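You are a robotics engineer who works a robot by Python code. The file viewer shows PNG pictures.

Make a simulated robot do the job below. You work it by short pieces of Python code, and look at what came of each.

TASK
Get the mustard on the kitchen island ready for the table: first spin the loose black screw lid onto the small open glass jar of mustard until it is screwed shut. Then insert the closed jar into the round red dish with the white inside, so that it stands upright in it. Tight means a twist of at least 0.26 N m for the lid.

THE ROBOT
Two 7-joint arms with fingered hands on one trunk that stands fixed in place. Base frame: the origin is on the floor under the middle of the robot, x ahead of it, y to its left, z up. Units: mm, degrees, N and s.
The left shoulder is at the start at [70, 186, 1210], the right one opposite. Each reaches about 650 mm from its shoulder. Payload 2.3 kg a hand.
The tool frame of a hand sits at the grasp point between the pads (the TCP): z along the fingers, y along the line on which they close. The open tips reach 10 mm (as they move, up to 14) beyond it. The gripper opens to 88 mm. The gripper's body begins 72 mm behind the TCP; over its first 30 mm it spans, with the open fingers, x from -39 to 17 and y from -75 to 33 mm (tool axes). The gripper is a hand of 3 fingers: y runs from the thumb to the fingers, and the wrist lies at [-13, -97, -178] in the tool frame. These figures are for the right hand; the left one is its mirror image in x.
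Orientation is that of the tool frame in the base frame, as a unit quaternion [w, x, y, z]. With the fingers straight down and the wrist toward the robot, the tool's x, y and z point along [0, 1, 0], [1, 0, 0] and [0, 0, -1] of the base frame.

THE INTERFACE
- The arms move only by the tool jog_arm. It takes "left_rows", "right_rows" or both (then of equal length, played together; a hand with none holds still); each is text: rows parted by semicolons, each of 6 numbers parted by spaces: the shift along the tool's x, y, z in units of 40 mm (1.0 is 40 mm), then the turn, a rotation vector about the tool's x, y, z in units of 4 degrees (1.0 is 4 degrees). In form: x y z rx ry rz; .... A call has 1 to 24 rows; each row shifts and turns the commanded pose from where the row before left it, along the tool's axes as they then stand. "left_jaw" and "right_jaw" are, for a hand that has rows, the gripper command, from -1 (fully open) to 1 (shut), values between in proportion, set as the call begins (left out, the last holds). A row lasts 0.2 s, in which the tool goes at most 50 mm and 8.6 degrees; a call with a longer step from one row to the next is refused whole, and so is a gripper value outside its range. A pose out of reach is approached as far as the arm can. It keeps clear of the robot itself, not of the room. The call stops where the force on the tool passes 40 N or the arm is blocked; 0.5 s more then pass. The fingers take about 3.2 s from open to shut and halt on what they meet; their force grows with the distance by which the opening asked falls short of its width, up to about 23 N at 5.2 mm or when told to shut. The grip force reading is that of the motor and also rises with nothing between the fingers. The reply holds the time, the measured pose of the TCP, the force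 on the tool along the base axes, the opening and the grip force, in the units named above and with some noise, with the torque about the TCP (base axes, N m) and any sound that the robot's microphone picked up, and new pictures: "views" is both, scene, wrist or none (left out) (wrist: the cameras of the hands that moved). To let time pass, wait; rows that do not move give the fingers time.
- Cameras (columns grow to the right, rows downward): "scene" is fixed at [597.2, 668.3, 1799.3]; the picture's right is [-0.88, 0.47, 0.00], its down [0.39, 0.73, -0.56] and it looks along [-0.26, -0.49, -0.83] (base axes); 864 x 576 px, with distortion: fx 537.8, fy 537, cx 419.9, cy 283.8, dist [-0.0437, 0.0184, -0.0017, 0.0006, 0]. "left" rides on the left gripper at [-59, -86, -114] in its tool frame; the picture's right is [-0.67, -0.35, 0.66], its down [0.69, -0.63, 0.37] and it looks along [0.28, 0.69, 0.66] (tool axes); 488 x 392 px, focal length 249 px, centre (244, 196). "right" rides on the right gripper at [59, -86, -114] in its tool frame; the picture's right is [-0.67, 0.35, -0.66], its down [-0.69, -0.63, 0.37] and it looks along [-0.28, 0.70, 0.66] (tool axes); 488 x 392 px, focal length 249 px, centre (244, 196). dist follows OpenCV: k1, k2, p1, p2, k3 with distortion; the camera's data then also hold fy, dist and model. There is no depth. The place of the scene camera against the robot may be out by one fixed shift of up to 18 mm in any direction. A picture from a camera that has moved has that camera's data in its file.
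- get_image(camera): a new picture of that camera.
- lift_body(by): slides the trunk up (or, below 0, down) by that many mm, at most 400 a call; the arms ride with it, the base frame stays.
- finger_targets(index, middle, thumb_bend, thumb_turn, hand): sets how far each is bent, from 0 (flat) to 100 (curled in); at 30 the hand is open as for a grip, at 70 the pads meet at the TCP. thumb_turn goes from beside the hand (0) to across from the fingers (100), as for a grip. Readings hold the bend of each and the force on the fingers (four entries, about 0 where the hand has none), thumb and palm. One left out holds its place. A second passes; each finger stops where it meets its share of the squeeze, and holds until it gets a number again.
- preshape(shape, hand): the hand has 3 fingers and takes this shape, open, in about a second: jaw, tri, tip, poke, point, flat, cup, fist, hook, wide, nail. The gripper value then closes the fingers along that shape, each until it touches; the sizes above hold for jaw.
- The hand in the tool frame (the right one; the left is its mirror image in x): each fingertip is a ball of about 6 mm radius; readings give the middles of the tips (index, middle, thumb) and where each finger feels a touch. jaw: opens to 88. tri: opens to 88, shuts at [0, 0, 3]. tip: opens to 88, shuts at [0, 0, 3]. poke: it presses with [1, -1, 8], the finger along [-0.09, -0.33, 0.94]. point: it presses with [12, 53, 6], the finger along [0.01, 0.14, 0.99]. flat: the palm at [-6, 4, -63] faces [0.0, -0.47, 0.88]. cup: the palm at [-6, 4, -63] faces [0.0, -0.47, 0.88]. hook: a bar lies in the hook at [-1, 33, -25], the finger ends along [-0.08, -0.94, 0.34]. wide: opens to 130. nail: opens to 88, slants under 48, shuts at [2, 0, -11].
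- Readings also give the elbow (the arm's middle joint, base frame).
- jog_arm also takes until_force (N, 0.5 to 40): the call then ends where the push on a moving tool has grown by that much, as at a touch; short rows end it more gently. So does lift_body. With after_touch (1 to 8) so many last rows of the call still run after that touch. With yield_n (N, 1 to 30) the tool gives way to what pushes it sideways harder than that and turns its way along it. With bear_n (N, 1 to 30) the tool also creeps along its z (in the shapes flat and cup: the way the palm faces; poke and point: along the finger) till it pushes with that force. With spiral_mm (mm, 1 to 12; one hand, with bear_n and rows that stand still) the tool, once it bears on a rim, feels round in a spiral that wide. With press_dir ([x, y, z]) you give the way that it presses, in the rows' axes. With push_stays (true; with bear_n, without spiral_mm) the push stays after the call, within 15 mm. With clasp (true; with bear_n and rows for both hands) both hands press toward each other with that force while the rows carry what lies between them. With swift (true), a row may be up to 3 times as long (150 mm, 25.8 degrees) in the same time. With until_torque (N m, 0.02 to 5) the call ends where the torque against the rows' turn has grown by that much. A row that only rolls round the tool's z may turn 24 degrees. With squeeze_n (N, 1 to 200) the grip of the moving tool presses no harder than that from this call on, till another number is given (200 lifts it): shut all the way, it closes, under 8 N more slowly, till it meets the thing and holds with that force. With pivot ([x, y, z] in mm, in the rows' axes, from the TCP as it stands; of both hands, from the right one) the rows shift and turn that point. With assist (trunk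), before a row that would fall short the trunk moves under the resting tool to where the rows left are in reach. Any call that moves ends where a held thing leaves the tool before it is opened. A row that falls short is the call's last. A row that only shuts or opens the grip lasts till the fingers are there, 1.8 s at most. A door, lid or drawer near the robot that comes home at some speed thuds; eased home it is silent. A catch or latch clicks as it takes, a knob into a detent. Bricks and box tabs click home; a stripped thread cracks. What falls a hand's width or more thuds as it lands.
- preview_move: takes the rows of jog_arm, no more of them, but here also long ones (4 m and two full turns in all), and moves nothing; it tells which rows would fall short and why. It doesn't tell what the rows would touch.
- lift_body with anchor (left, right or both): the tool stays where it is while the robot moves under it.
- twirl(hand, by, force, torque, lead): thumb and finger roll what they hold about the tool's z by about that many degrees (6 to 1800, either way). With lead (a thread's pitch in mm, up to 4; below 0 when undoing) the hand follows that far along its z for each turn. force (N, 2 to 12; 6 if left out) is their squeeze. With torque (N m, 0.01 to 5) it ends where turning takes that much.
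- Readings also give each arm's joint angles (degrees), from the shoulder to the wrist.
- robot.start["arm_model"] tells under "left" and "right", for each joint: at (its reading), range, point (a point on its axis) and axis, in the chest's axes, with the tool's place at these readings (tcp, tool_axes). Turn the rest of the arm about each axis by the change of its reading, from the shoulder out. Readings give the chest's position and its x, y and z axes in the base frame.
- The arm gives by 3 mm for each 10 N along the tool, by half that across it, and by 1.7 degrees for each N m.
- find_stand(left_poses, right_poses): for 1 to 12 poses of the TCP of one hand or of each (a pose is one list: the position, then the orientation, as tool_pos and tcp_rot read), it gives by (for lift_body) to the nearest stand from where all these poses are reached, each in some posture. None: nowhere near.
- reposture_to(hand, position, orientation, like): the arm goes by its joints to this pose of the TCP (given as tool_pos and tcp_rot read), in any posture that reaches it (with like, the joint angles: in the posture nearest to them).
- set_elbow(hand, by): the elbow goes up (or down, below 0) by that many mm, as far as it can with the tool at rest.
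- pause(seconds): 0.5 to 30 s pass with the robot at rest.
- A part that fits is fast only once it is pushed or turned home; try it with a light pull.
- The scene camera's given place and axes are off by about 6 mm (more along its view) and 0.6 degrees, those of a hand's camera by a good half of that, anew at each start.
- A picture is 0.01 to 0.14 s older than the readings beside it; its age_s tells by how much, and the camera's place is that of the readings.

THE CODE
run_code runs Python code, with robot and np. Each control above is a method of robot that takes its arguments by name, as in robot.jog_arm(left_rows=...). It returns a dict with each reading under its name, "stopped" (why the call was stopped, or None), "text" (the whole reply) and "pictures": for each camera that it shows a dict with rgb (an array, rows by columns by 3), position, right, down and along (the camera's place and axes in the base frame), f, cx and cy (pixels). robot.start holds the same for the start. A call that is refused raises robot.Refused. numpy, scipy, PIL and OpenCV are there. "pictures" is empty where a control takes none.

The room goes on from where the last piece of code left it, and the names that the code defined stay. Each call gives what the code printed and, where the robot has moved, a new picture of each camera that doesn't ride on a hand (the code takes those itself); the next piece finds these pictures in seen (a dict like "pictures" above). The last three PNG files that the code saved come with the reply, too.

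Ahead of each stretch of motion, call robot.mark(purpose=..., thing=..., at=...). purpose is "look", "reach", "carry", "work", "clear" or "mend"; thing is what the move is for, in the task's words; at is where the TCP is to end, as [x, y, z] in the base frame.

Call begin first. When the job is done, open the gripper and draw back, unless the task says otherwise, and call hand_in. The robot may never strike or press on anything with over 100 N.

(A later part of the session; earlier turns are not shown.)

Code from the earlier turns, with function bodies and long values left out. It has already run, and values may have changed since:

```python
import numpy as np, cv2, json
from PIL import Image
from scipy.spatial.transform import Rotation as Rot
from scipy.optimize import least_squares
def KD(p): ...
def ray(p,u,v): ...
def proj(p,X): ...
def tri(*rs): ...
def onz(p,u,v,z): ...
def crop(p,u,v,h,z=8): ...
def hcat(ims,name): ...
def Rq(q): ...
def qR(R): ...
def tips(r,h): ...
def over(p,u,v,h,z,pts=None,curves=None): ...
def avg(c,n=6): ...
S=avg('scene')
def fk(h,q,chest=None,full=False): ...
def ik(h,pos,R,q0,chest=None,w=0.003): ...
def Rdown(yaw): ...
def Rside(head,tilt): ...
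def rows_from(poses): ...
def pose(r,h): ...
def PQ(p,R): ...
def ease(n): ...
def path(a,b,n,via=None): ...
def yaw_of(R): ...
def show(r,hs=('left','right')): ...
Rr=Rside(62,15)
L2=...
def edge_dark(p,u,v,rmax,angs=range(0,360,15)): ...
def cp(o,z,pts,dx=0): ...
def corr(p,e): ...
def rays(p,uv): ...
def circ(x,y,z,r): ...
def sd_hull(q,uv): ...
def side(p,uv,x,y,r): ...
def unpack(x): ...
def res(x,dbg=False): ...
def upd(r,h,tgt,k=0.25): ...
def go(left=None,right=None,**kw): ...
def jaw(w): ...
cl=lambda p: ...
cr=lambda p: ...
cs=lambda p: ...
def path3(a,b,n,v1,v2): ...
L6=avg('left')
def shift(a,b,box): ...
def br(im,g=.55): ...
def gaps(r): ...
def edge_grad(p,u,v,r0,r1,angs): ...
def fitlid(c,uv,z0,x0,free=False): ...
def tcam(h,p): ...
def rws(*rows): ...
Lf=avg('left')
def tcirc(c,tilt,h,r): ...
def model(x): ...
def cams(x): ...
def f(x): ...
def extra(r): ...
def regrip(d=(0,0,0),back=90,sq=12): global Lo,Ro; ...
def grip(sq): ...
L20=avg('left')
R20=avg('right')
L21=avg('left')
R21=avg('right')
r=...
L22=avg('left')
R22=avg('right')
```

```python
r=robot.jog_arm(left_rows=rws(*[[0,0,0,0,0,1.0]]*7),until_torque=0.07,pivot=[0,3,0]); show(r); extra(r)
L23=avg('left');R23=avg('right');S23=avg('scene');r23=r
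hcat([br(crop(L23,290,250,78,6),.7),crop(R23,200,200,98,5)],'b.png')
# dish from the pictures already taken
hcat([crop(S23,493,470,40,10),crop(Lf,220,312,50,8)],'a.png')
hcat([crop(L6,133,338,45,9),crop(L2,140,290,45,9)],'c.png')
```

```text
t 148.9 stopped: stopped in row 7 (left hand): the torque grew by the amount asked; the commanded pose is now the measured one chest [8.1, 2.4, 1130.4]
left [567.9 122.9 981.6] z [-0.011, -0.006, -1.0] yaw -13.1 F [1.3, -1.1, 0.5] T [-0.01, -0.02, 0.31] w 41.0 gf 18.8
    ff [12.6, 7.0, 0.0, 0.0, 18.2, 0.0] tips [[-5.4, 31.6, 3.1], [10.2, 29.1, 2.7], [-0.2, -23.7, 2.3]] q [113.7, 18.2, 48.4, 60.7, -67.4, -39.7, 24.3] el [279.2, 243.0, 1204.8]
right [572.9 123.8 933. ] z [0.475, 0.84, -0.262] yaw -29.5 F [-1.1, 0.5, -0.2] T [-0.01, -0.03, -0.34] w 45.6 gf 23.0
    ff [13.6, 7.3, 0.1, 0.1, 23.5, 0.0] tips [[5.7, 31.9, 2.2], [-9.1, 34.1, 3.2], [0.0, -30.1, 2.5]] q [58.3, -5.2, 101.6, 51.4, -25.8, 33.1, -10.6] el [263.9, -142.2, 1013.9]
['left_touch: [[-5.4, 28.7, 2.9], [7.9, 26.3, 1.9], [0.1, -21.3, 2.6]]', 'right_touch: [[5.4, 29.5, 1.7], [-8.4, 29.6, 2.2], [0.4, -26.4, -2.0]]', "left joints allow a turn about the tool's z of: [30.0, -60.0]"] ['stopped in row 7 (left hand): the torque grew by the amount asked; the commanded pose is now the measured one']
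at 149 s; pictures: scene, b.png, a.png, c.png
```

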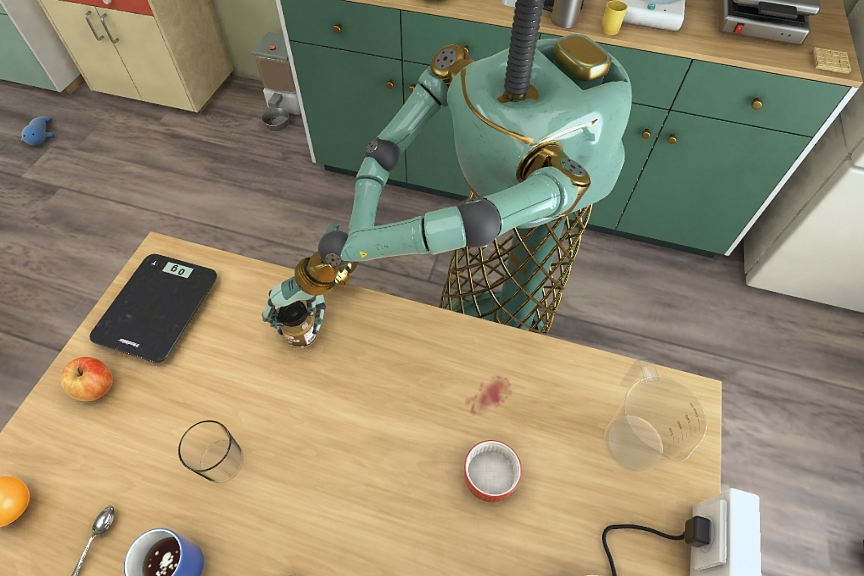

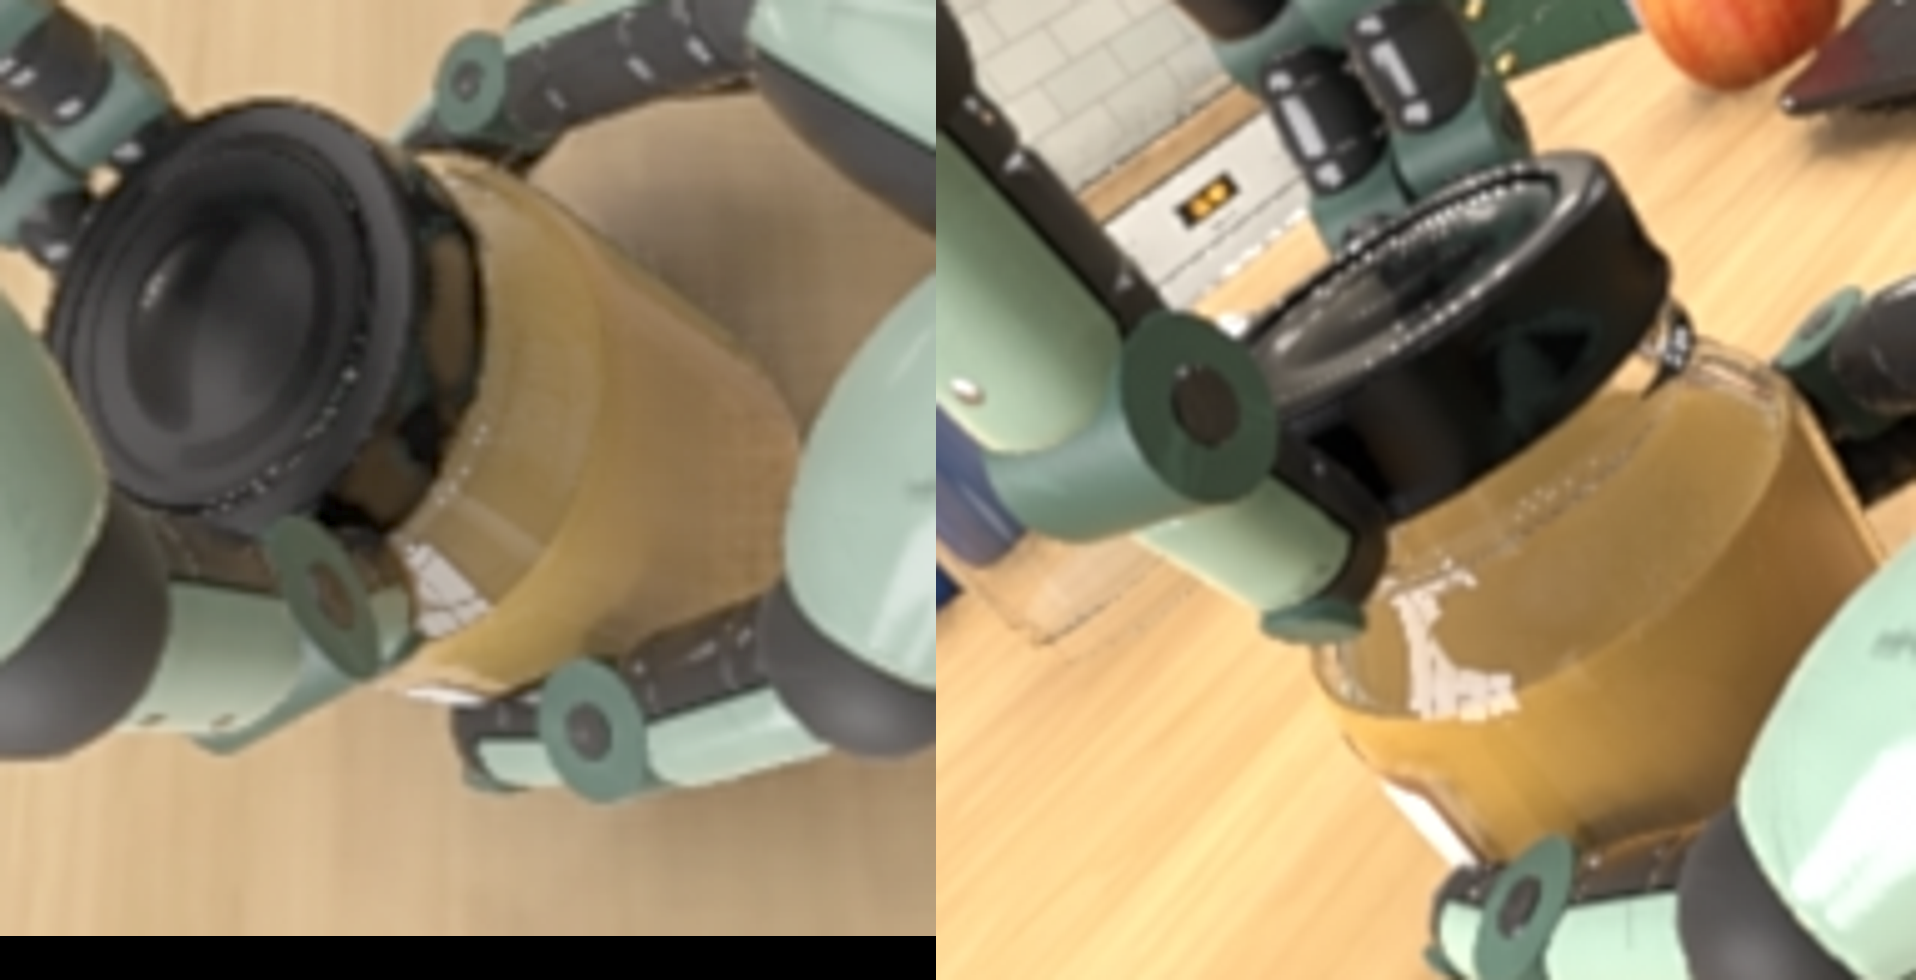

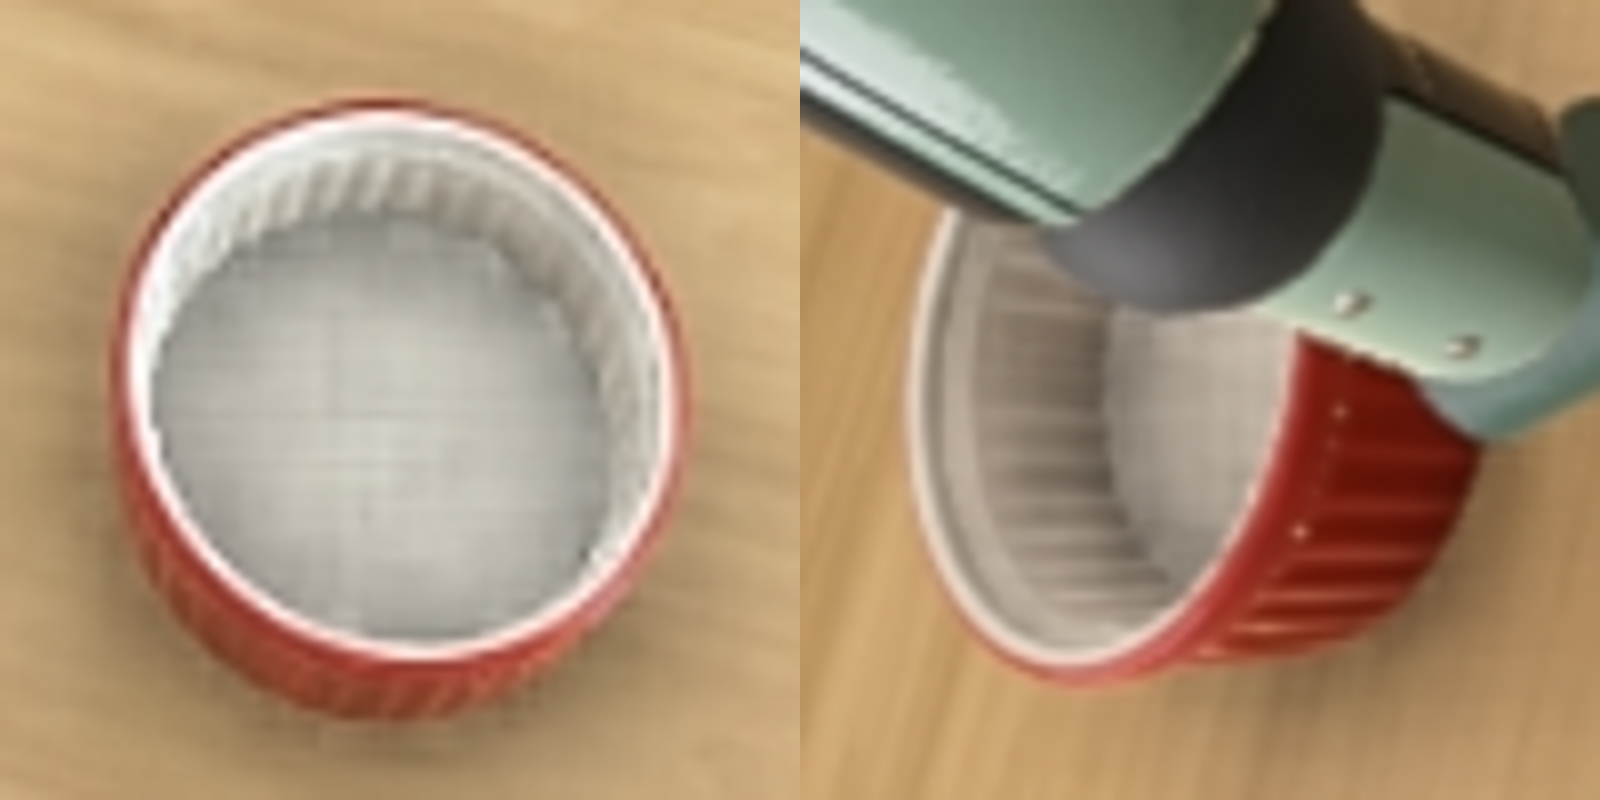

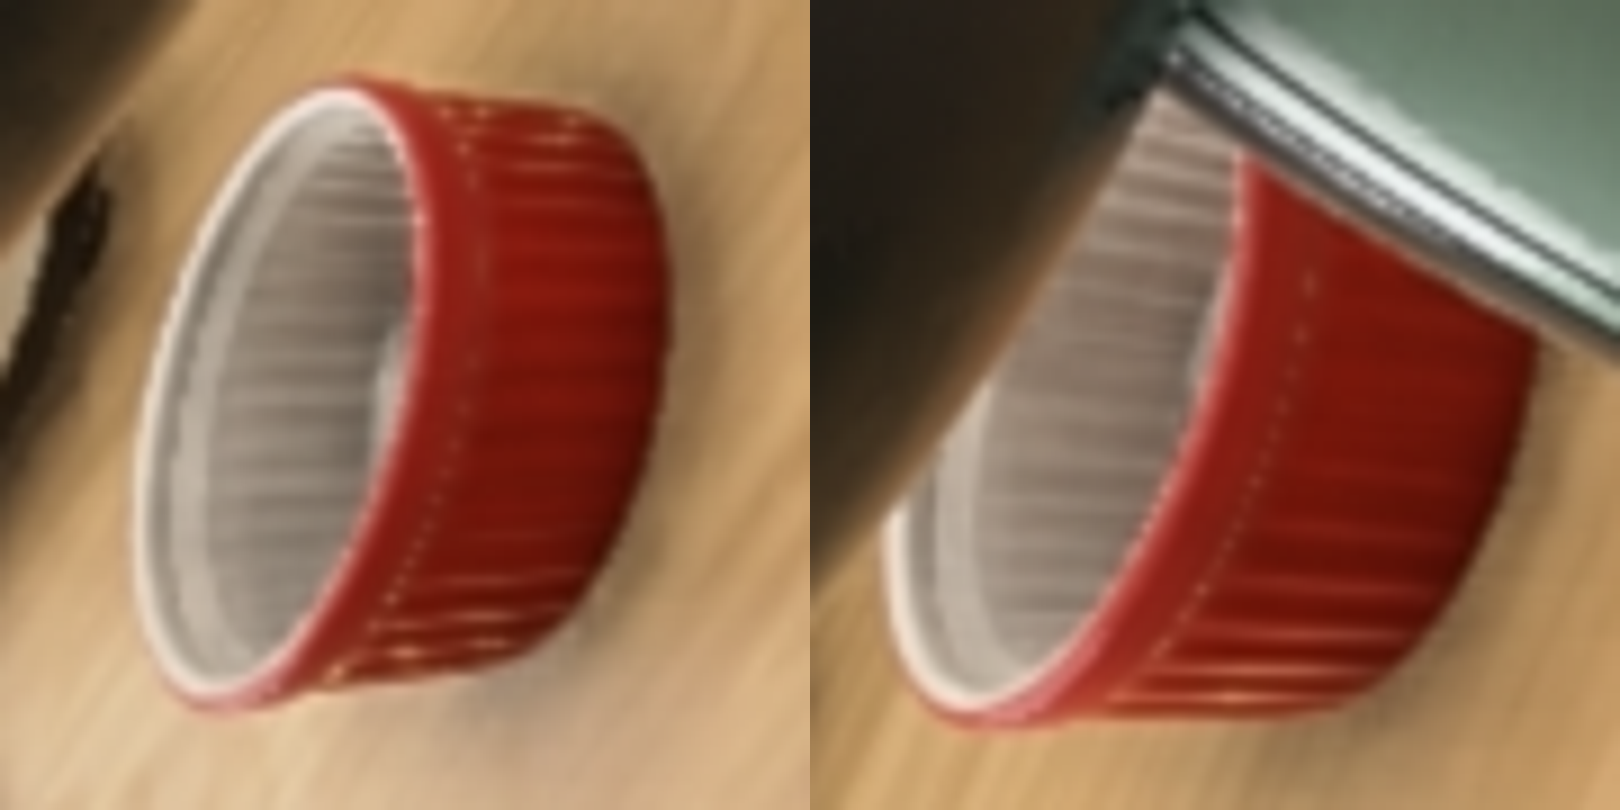

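```python
DO=[(cs(S23),'rim',cp((453,430),10,[(380,112),(260,143),(170,235),(130,370),(160,510),(260,615),(420,660),(560,615),(650,510),(674,380),(630,250),(520,148)])),
(cs(S23),'foot',cp((453,430),10,[(260,692),(380,722),(490,700)])),
(cs(S23),'in',cp((453,430),10,[(180,315),(260,240),(380,212),(490,250),(580,340),(610,450)])),
(cl(Lf),'rim',cp((170,262),8,[(945,210),(908,390),(935,560),(1000,645),(1070,666),(1160,630),(1240,520),(1292,350)],800)),
(cl(Lf),'foot',cp((170,262),8,[(1480,450),(1440,555),(1370,630)],800)),
(cl(Lf),'in',cp((170,262),8,[(1108,330),(1108,450),(1140,540)],800)),
(cl(L6),'rim',cp((88,293),9,[(335,88),(260,135),(180,280),(135,480),(150,630),(215,697),(300,660),(375,490),(415,290),(400,150)])),
(cl(L6),'foot',cp((88,293),9,[(640,150),(670,290),(650,450),(590,585),(530,655)]))]
def fd(x):
    M={'rim':circ(x[0],x[1],x[2],x[3]),'foot':circ(x[0],x[1],902,x[4]),'in':circ(x[0],x[1],x[5],x[6])}
    return np.concatenate([sd_hull(proj(c,M[k]),uv) for c,k,uv in DO])
s=least_squares(fd,[390,510,948,46,43,905,40]); DISH=s.x; print(DISH,np.sqrt(np.mean(s.fun**2)))
robot.mark(purpose='clear',thing='mustard jar (right hand)',at=[510,0,985])
r=robot.jog_arm(right_rows=rws(*[[0,0,0]]*4),right_jaw=-1); show(r)
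if r['right_grip_width']>78:
    a=pose(r,'right'); 
    r=go(right=path(a,(a[0]-140*Rr[:,2]+[0,0,12],a[1]),9,via=a[0]-85*Rr[:,2])); show(r,['left']); extra(r)
L24=avg('left');R24=avg('right');r24=r
hcat([br(crop(L24,290,250,78,5),.7),Image.fromarray(R24['rgb']).resize((976,784),Image.LANCZOS)],'b.png')
```

```text
[392.85 510.63 948.68  42.5   41.27 909.59  38.22] 0.4582196602624456
t 151.0 stopped: None chest [8.1, 2.2, 1130.4]
left [566.5 124.  981.7] z [-0.009, -0.005, -1.0] yaw -13.6 F [-0.5, -0.5, 0.1] T [0.05, 0.0, -0.03] w 40.9 gf 19.3
    ff [11.8, 4.9, 0.1, 0.0, 17.2, 0.0] tips [[-5.7, 31.0, 3.6], [9.3, 29.1, 3.2], [0.3, -24.6, 2.1]] q [113.7, 18.5, 48.7, 61.0, -67.2, -39.8, 23.5] el [277.1, 241.5, 1204.8]
right [572.4 123.9 933.2] z [0.467, 0.845, -0.261] yaw -29.0 F [0.9, 0.2, -0.5] T [0.02, -0.04, -0.01] w 87.0 gf 0.0
    ff [0.0, 0.1, 0.0, 0.1, 0.0, 0.0] tips [[4.8, 49.3, 3.1], [-8.2, 48.8, 2.2], [0.2, -51.8, 0.4]] q [58.4, -4.9, 101.5, 51.6, -25.7, 32.5, -10.7] el [263.5, -144.0, 1017.0]
t 153.3 stopped: None chest [7.8, 0.9, 1130.8]
right [508.4   4.4 982.5] z [0.468, 0.845, -0.259] yaw -29.0 F [0.4, 0.2, 0.0] T [-0.02, 0.0, -0.01] w 87.0 gf 0.1
    ff [0.0, 0.0, 0.1, 0.0, 0.0, 0.1] tips [[4.8, 49.3, 3.1], [-8.2, 48.8, 2.2], [0.2, -51.8, 0.4]] q [58.1, 33.9, 100.8, 107.5, -11.3, 49.2, -20.1] el [244.3, -296.4, 1027.1]
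t 153.3 stopped: None chest [7.8, 0.9, 1130.8]
left [567.4 123.5 982.3] z [-0.009, -0.005, -1.0] yaw -13.6 F [0.3, 0.7, 1.2] T [0.0, 0.03, -0.01] w 40.6 gf 18.6
    ff [11.7, 6.1, 0.0, 0.0, 17.4, 0.0] tips [[-4.1, 31.7, 4.1], [8.8, 28.0, 3.1], [-1.3, -25.0, 2.6]] q [113.6, 18.6, 48.7, 60.9, -67.2, -39.7, 23.4] el [279.5, 241.9, 1202.8]
['left_touch: [[-4.4, 28.2, 4.0], [7.7, 25.1, 3.4], [-0.8, -21.0, 3.1]]', "right joints allow a turn about the tool's z of: [160.0, -130.0]"] []
at 153 s; pictures: scene, b.png
```

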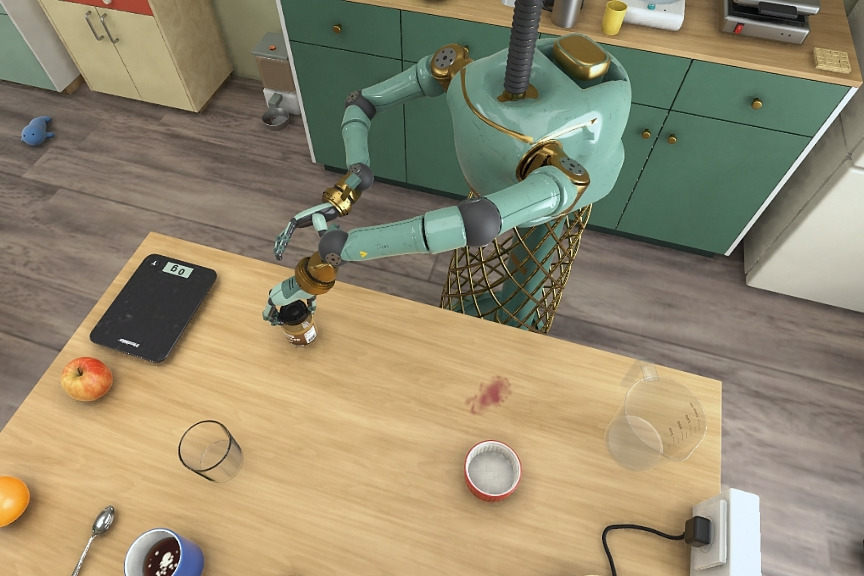

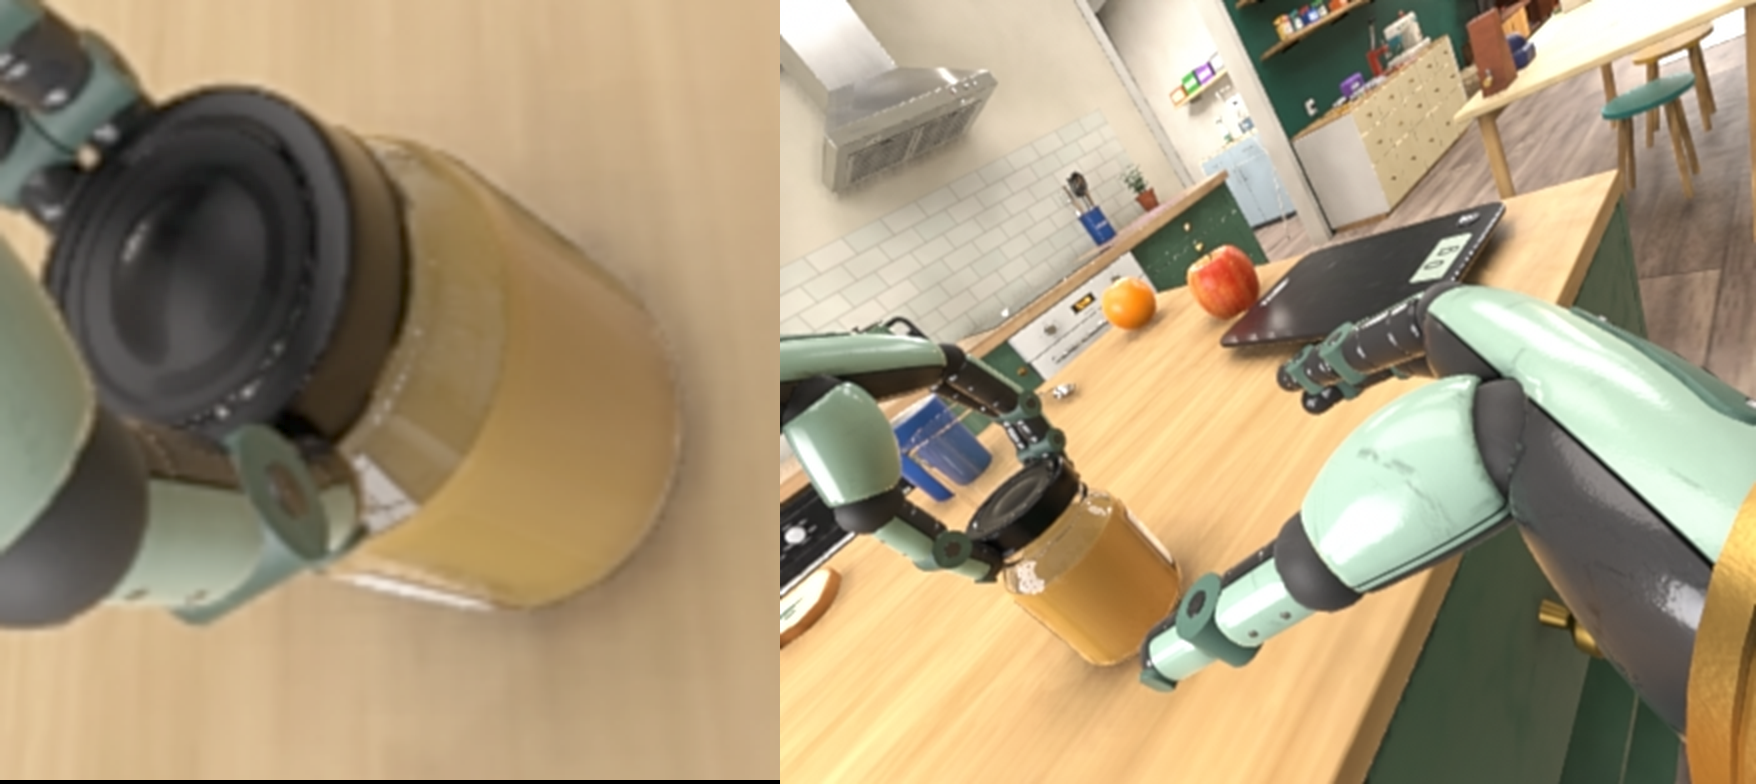

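```python
robot.mark(purpose='carry',thing='closed mustard jar',at=[391,508,990])
r=robot.jog_arm(left_rows=rws([0,0,0],[0,0,0],[0,0,-1.5],[0,0,-3],[0,0,-4],[0,0,-3]),squeeze_n=12); show(r,['left']); extra(r)
La=avg('left');Ra=avg('right')
r=robot.pause(seconds=1.0); show(r,['left']); print(r.get('left_mean force'),r.get('left_touch'))
Lb=avg('left');Rb=avg('right')
b1=(228,192,285,250); b2=(285,200,335,290)
print(shift(L24,La,b1),shift(L24,La,b2),shift(La,Lb,b1),shift(La,Lb,b2))
hcat([br(crop(Lb,290,250,78,5),.7),crop(R24,145,280,62,6),crop(Rb,145,280,62,6)],'b.png')
```

```text
t 155.0 stopped: None chest [8.0, 1.0, 1130.8]
left [568.1 123.  993.1] z [-0.009, -0.005, -1.0] yaw -13.6 F [-0.8, 0.1, -3.0] T [0.01, 0.01, 0.01] w 42.2 gf 12.5
    ff [7.4, 3.6, 0.1, 0.0, 10.7, 0.0] tips [[-4.7, 30.9, 2.7], [8.9, 29.4, 4.2], [0.1, -25.0, 2.1]] q [114.8, 18.5, 49.3, 60.3, -66.1, -41.5, 22.3] el [277.9, 243.0, 1209.6]
['left_touch: [[-5.2, 28.4, 3.0], [7.7, 24.9, 3.6], [0.3, -20.0, 2.0]]', "left joints allow a turn about the tool's z of: [30.0, -60.0]"] []
t 156.0 stopped: None chest [8.2, 1.0, 1130.8]
left [568.2 122.8 993. ] z [-0.009, -0.005, -1.0] yaw -13.6 F [0.2, -0.6, -2.2] T [0.04, 0.02, -0.02] w 42.2 gf 12.1
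    ff [7.4, 3.5, 0.0, 0.0, 10.7, 0.1] tips [[-4.7, 30.9, 2.7], [8.9, 29.4, 4.2], [0.1, -25.0, 2.1]] q [114.8, 18.5, 49.3, 60.4, -66.1, -41.4, 22.3] el [277.9, 243.0, 1209.6]
[-0.3, 0.25, -2.84] [[-5.2, 28.0, 3.4], [8.0, 25.6, 4.3], [0.0, -21.3, 1.7]]
(0.973, array([0.1, 0.1], dtype=float32)) (0.988, array([-0.2 ,  1.02], dtype=float32)) (0.996, array([0.07, 0.06], dtype=float32)) (0.995, array([0.06, 0.17], dtype=float32))
at 156 s; pictures: scene
```

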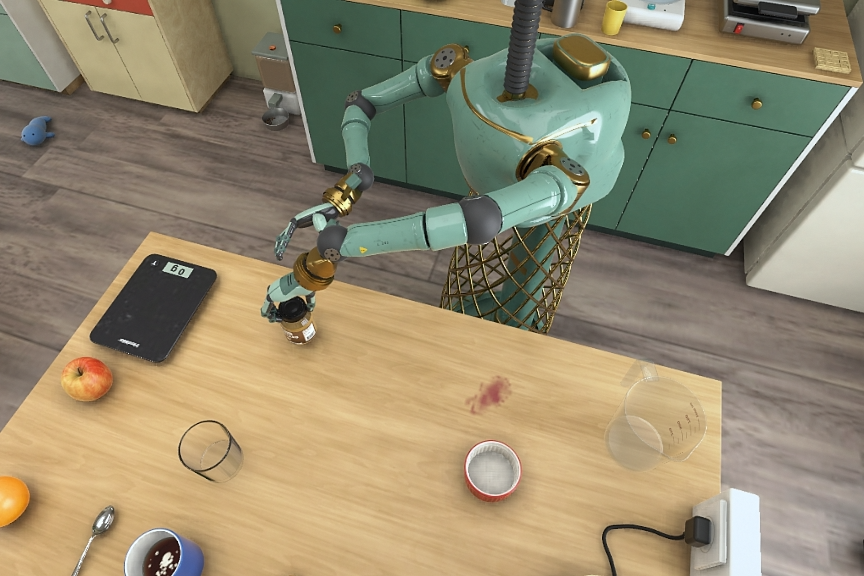

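```python
p,R=pose(r,'left'); offJ=np.array([0,3.3,3.])
Re_=Rot.from_euler('z',40,degrees=True).as_matrix()@R
t=np.r_[DISH[:2],0]-Re_@offJ; t[2]=1042
lp=path((p,R),(t,Re_),22)
for i,s_ in enumerate(ease(22)):
    u=np.clip(s_/0.78,0,1); lp[i+1][0][2]=p[2]+(t[2]-p[2])*(3*u*u-2*u**3)
print([(round(np.linalg.norm(q[:2]-DISH[:2])),round(q[2]-82-900)) for q,_ in lp[12:]])
pv=robot.preview_move(left_rows=rows_from(lp+[(t-[0,0,55],Re_)])); print(pv['text'][:100])
if 'fall short' not in pv['text']:
    r=go(left=lp); extra(r)
L25=avg('left');S25=avg('scene');r25=r
print(shift(Lb,L25,b1),shift(Lb,L25,b2))
cv=[circ(*DISH[:4]),circ(*DISH[:2],962,29),circ(*DISH[:2],1048,23.7),circ(*DISH[:2],1017.5,27.3)]
hcat([br(over(cl(L25),305,265,100,4,None,cv),.8),over(cs(S25),495,455,50,8,None,cv)],'a.png')
hcat([br(crop(L25,305,265,100,5),.8),crop(S25,495,455,50,10)],'b.png')
```

```text
[(192, 50), (171, 53), (150, 56), (129, 58), (109, 60), (88, 60), (67, 60), (46, 60), (25, 60), (9, 60), (3, 60)]
every row is in reach
left fingertips at the last pose, as now bent (base frame): [[420.0, 519.0, 98
t 160.7 stopped: None chest [4.6, 4.1, 1130.5]
left [ 389.5  511.6 1043.4] z [-0.004, -0.01, -1.0] yaw 26.4 F [0.1, 1.5, -2.4] T [0.02, 0.0, 0.03] w 42.3 gf 12.2
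    ff [7.3, 3.3, 0.0, 0.1, 10.8, 0.0] tips [[-4.7, 30.9, 2.7], [9.3, 28.6, 3.2], [-1.1, -24.7, 2.8]] q [158.5, 84.5, 39.2, 75.0, -98.1, -72.3, 14.3] el [101.9, 410.8, 1160.8]
['left_touch: [[-5.3, 28.3, 2.8], [7.4, 24.9, 5.0], [-0.7, -21.1, 3.1]]', "left joints allow a turn about the tool's z of: [40.0, -90.0]"] []
(0.912, array([ 0.83, -0.37], dtype=float32)) (0.873, array([-0.51,  2.99], dtype=float32))
at 161 s; pictures: scene, a.png, b.png
```

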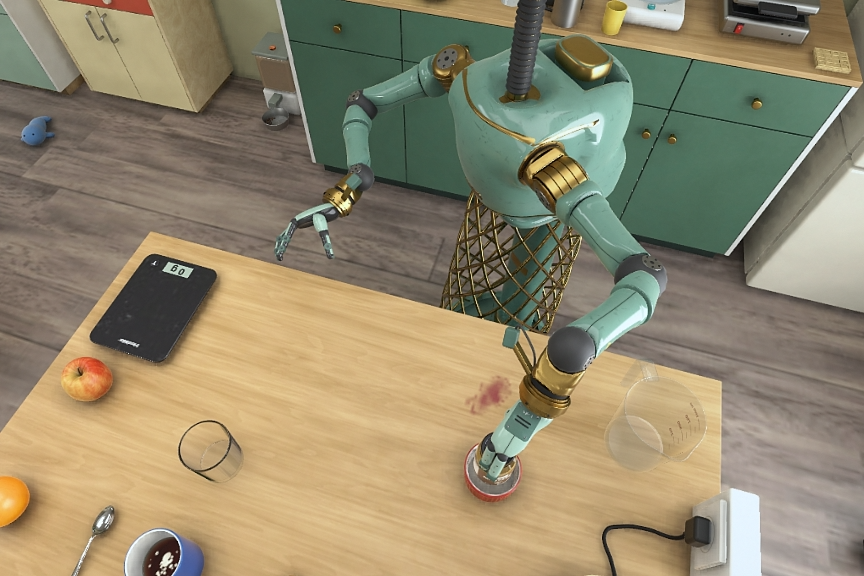

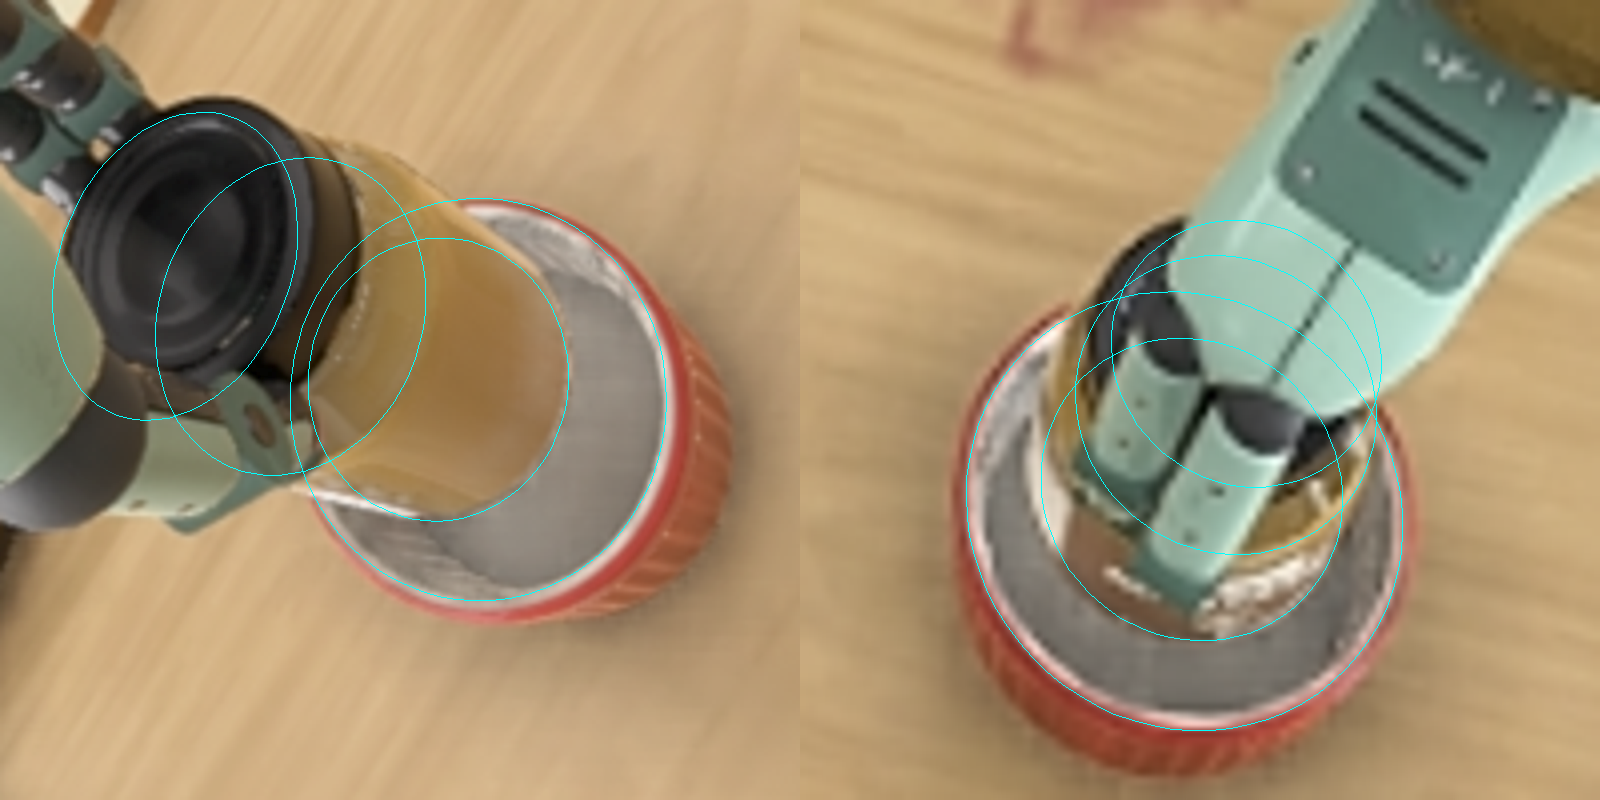

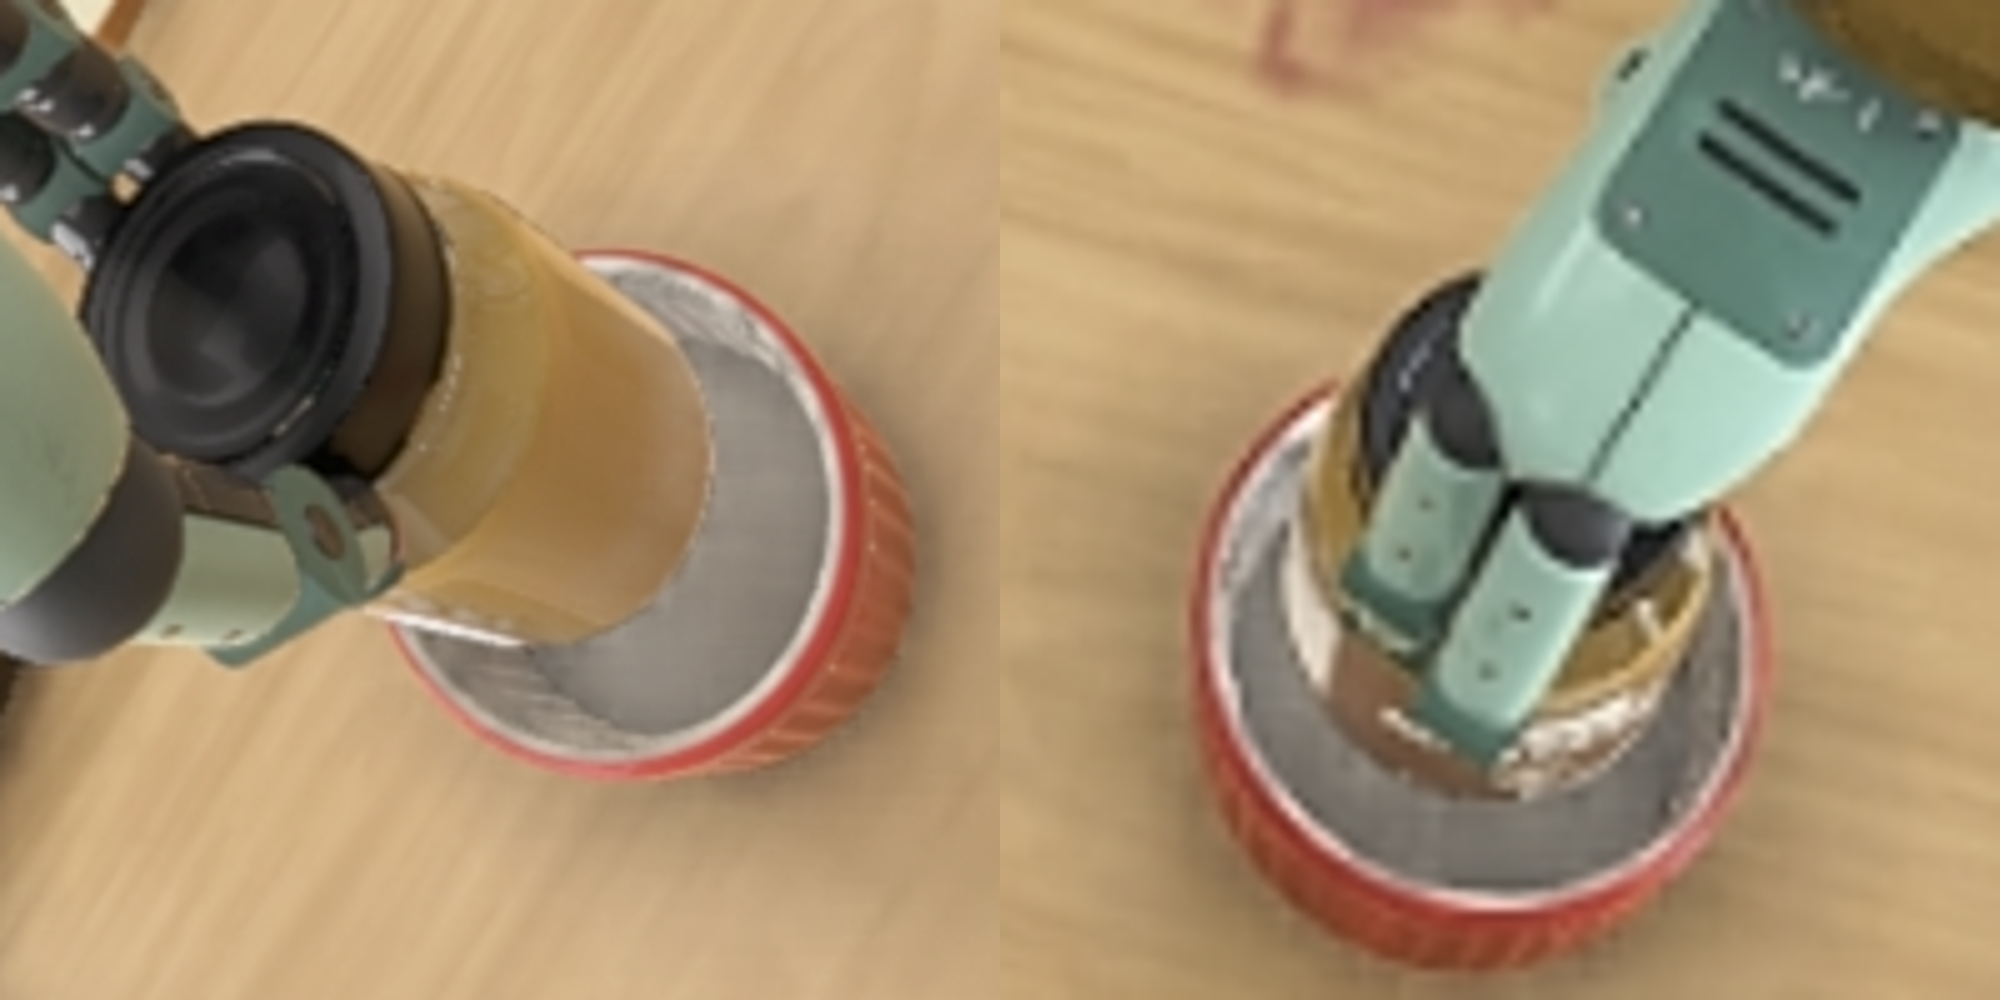

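```python
p,R=pose(r25,'left')
robot.mark(purpose='carry',thing='closed mustard jar into the red dish',at=[389,512,989])
r=go(left=path((p,R),(p+R@[1.3,0,0]+[0,0,-44],R),7))
if not r['stopped'] and r['left_contact_force'][2]<-1:
    d=R.T@[0,0,-1.3]
    r=robot.jog_arm(left_rows=rws(*[list(d)]*15),until_force=2.8); show(r,['left']); extra(r)
L26=avg('left');S26=avg('scene');r26=r
hcat([br(crop(L26,300,255,100,4),.8),crop(S26,495,460,50,8)],'b.png')
```

```text
t 163.1 stopped: None chest [4.5, 4.1, 1130.6]
left [389.2 511.5 998.9] z [-0.004, -0.007, -1.0] yaw 26.5 F [-0.2, -0.2, -2.5] T [0.01, 0.01, -0.01] w 42.2 gf 12.0
    ff [7.4, 3.6, 0.0, 0.0, 10.9, 0.0] tips [[-4.7, 30.9, 2.7], [9.3, 28.6, 3.2], [0.4, -24.5, 2.4]] q [155.6, 89.7, 36.7, 79.2, -102.0, -66.5, 16.6] el [95.7, 415.8, 1138.8]
t 165.5 stopped: stopped in row 9 (left hand): the force on the tool changed by as much as was asked; the commanded pose now lies on the row's line, as far along as the tool got chest [4.5, 4.0, 1130.5]
left [391.3 510.5 990.3] z [-0.004, -0.007, -1.0] yaw 26.5 F [0.2, -1.1, -3.0] T [-0.01, -0.01, -0.03] w 42.3 gf 11.7
    ff [7.6, 3.2, 0.0, 0.0, 11.0, 0.0] tips [[-4.7, 30.9, 2.7], [9.3, 28.6, 3.2], [-1.2, -24.3, 3.2]] q [154.8, 90.1, 35.9, 79.4, -102.1, -64.9, 16.9] el [91.5, 413.8, 1136.3]
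['left_touch: [[-5.1, 28.0, 2.9], [7.9, 25.7, 3.8], [-0.9, -21.0, 3.1]]', "left joints allow a turn about the tool's z of: [40.0, -100.0]"] ["stopped in row 9 (left hand): the force on the tool changed by as much as was asked; the commanded pose now lies on the row's line, as far along as the tool got"]
at 165 s; pictures: scene, b.png
```

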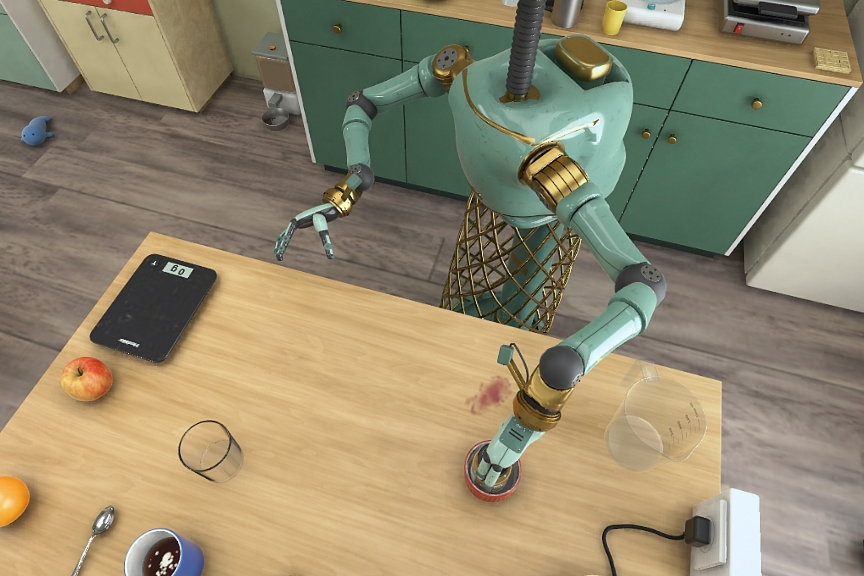

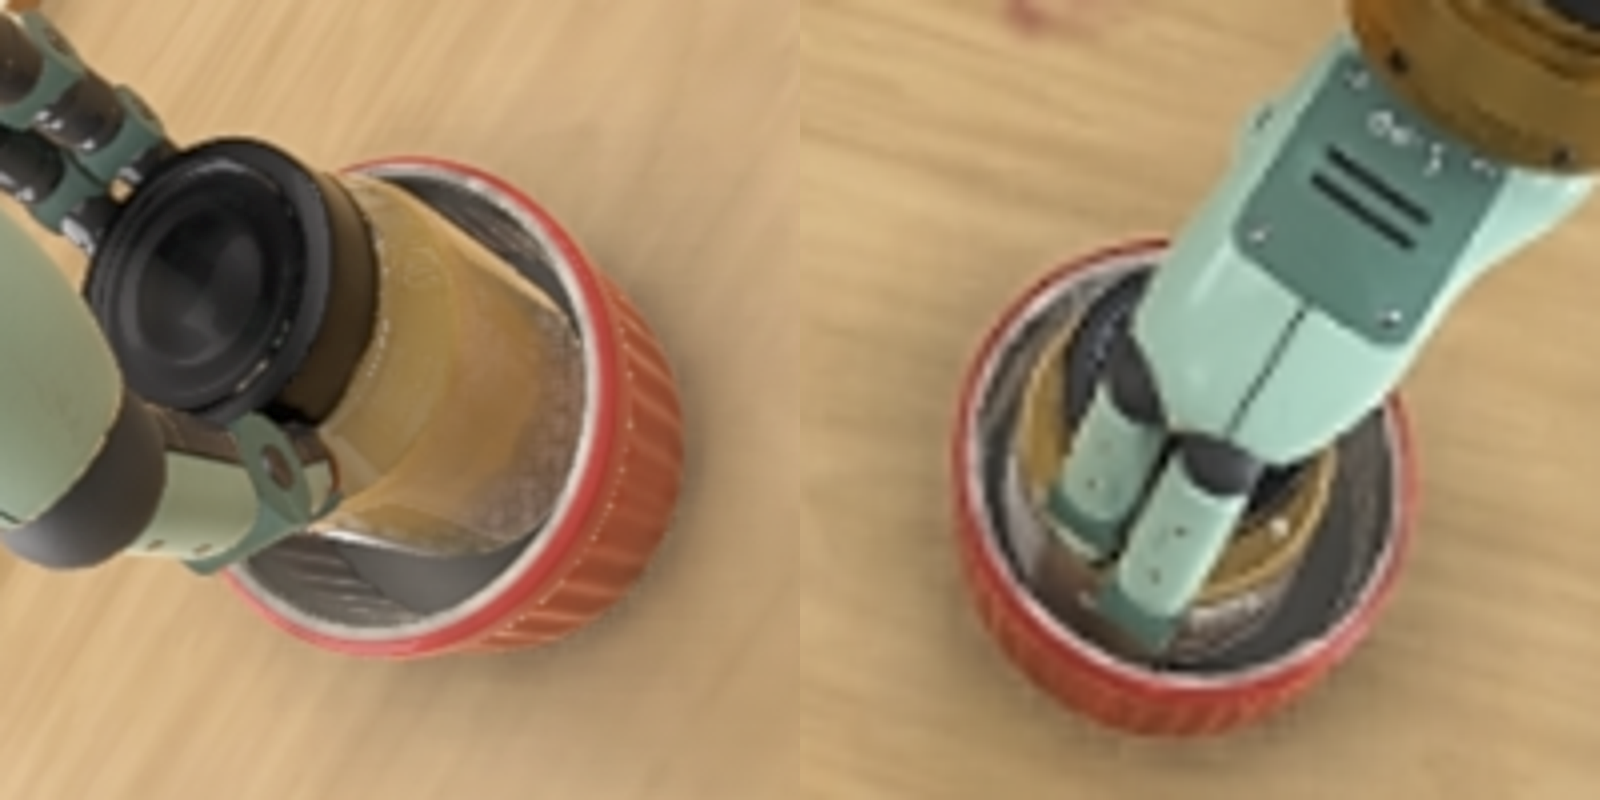

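```python
r=robot.jog_arm(left_rows=rws([0.4,0,1],[0.4,0,1],[0,0,0],[0,0,0])); show(r,['left']); print(r['left_mean force'])
if r['left_mean force'][2]>-1.5:
    robot.mark(purpose='clear',thing='closed mustard jar',at=[350,430,1080])
    r=robot.jog_arm(left_rows=rws(*[[0,0,0]]*3),left_jaw=jaw(78)); show(r,['left'])
    if r['left_grip_width']>68:
        a=pose(r,'left')
        lp=path3(a,(np.array([350,430,1080.]),Rdown(20)),11,a[0]+[0,0,70],[380,490,1080])
        pv=robot.preview_move(left_rows=rows_from(lp)); print(pv['text'][:60])
        if 'fall short' not in pv['text']: r=go(left=lp)
L27=avg('left');S27=avg('scene')
u=proj(cl(L27),[393,511,955])[0]
hcat([br(crop(L27,u[0],min(u[1],312),80,5),.8),crop(S27,495,460,50,8)],'b.png')
d=np.abs(S27['rgb'].astype(int)-S['rgb']).max(2)
Image.fromarray(np.clip(d*4,0,255).astype(np.uint8)).save('c.png')
```

```text
t 166.3 stopped: None chest [4.3, 2.9, 1130.7]
left [388.8 511.  989.6] z [-0.003, -0.008, -1.0] yaw 26.5 F [1.1, 0.2, 1.4] T [0.02, 0.0, 0.03] w 42.3 gf 11.9
    ff [7.7, 3.9, 0.1, 0.0, 10.9, 0.0] tips [[-4.7, 30.9, 2.7], [9.3, 28.6, 3.2], [-1.2, -24.3, 3.2]] q [154.6, 90.1, 35.8, 79.2, -102.0, -64.4, 16.8] el [91.5, 413.8, 1136.3]
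[0.04, 1.0, 0.72]
t 167.9 stopped: None chest [4.4, 2.6, 1130.7]
left [388.3 512.2 988. ] z [-0.003, -0.008, -1.0] yaw 26.5 F [-0.3, -0.2, 0.1] T [0.0, -0.01, 0.02] w 78.8 gf 0.1
    ff [0.1, 0.0, 0.1, 0.1, 0.0, 0.1] tips [[-5.4, 44.9, 2.9], [9.2, 45.7, 4.3], [-0.3, -45.8, 3.0]] q [154.5, 90.4, 35.7, 79.3, -102.2, -64.3, 16.8] el [94.8, 413.6, 1133.3]
every row is in reach
left fingertips at the last pose, as n
t 171.2 stopped: None chest [4.2, 2.3, 1132.8]
left [ 349.9  427.2 1079.7] z [0.004, -0.005, -1.0] yaw 20.1 F [-0.1, 0.1, 0.2] T [0.03, 0.03, 0.01] w 78.8 gf 0.1
    ff [0.0, 0.0, 0.1, 0.0, 0.0, 0.0] tips [[-5.4, 44.9, 2.9], [9.2, 45.7, 4.3], [-0.3, -45.8, 3.0]] q [155.8, 94.5, 61.6, 103.1, -103.6, -94.0, 24.9] el [77.8, 413.6, 1128.8]
at 171 s; pictures: scene, b.png, c.png
```

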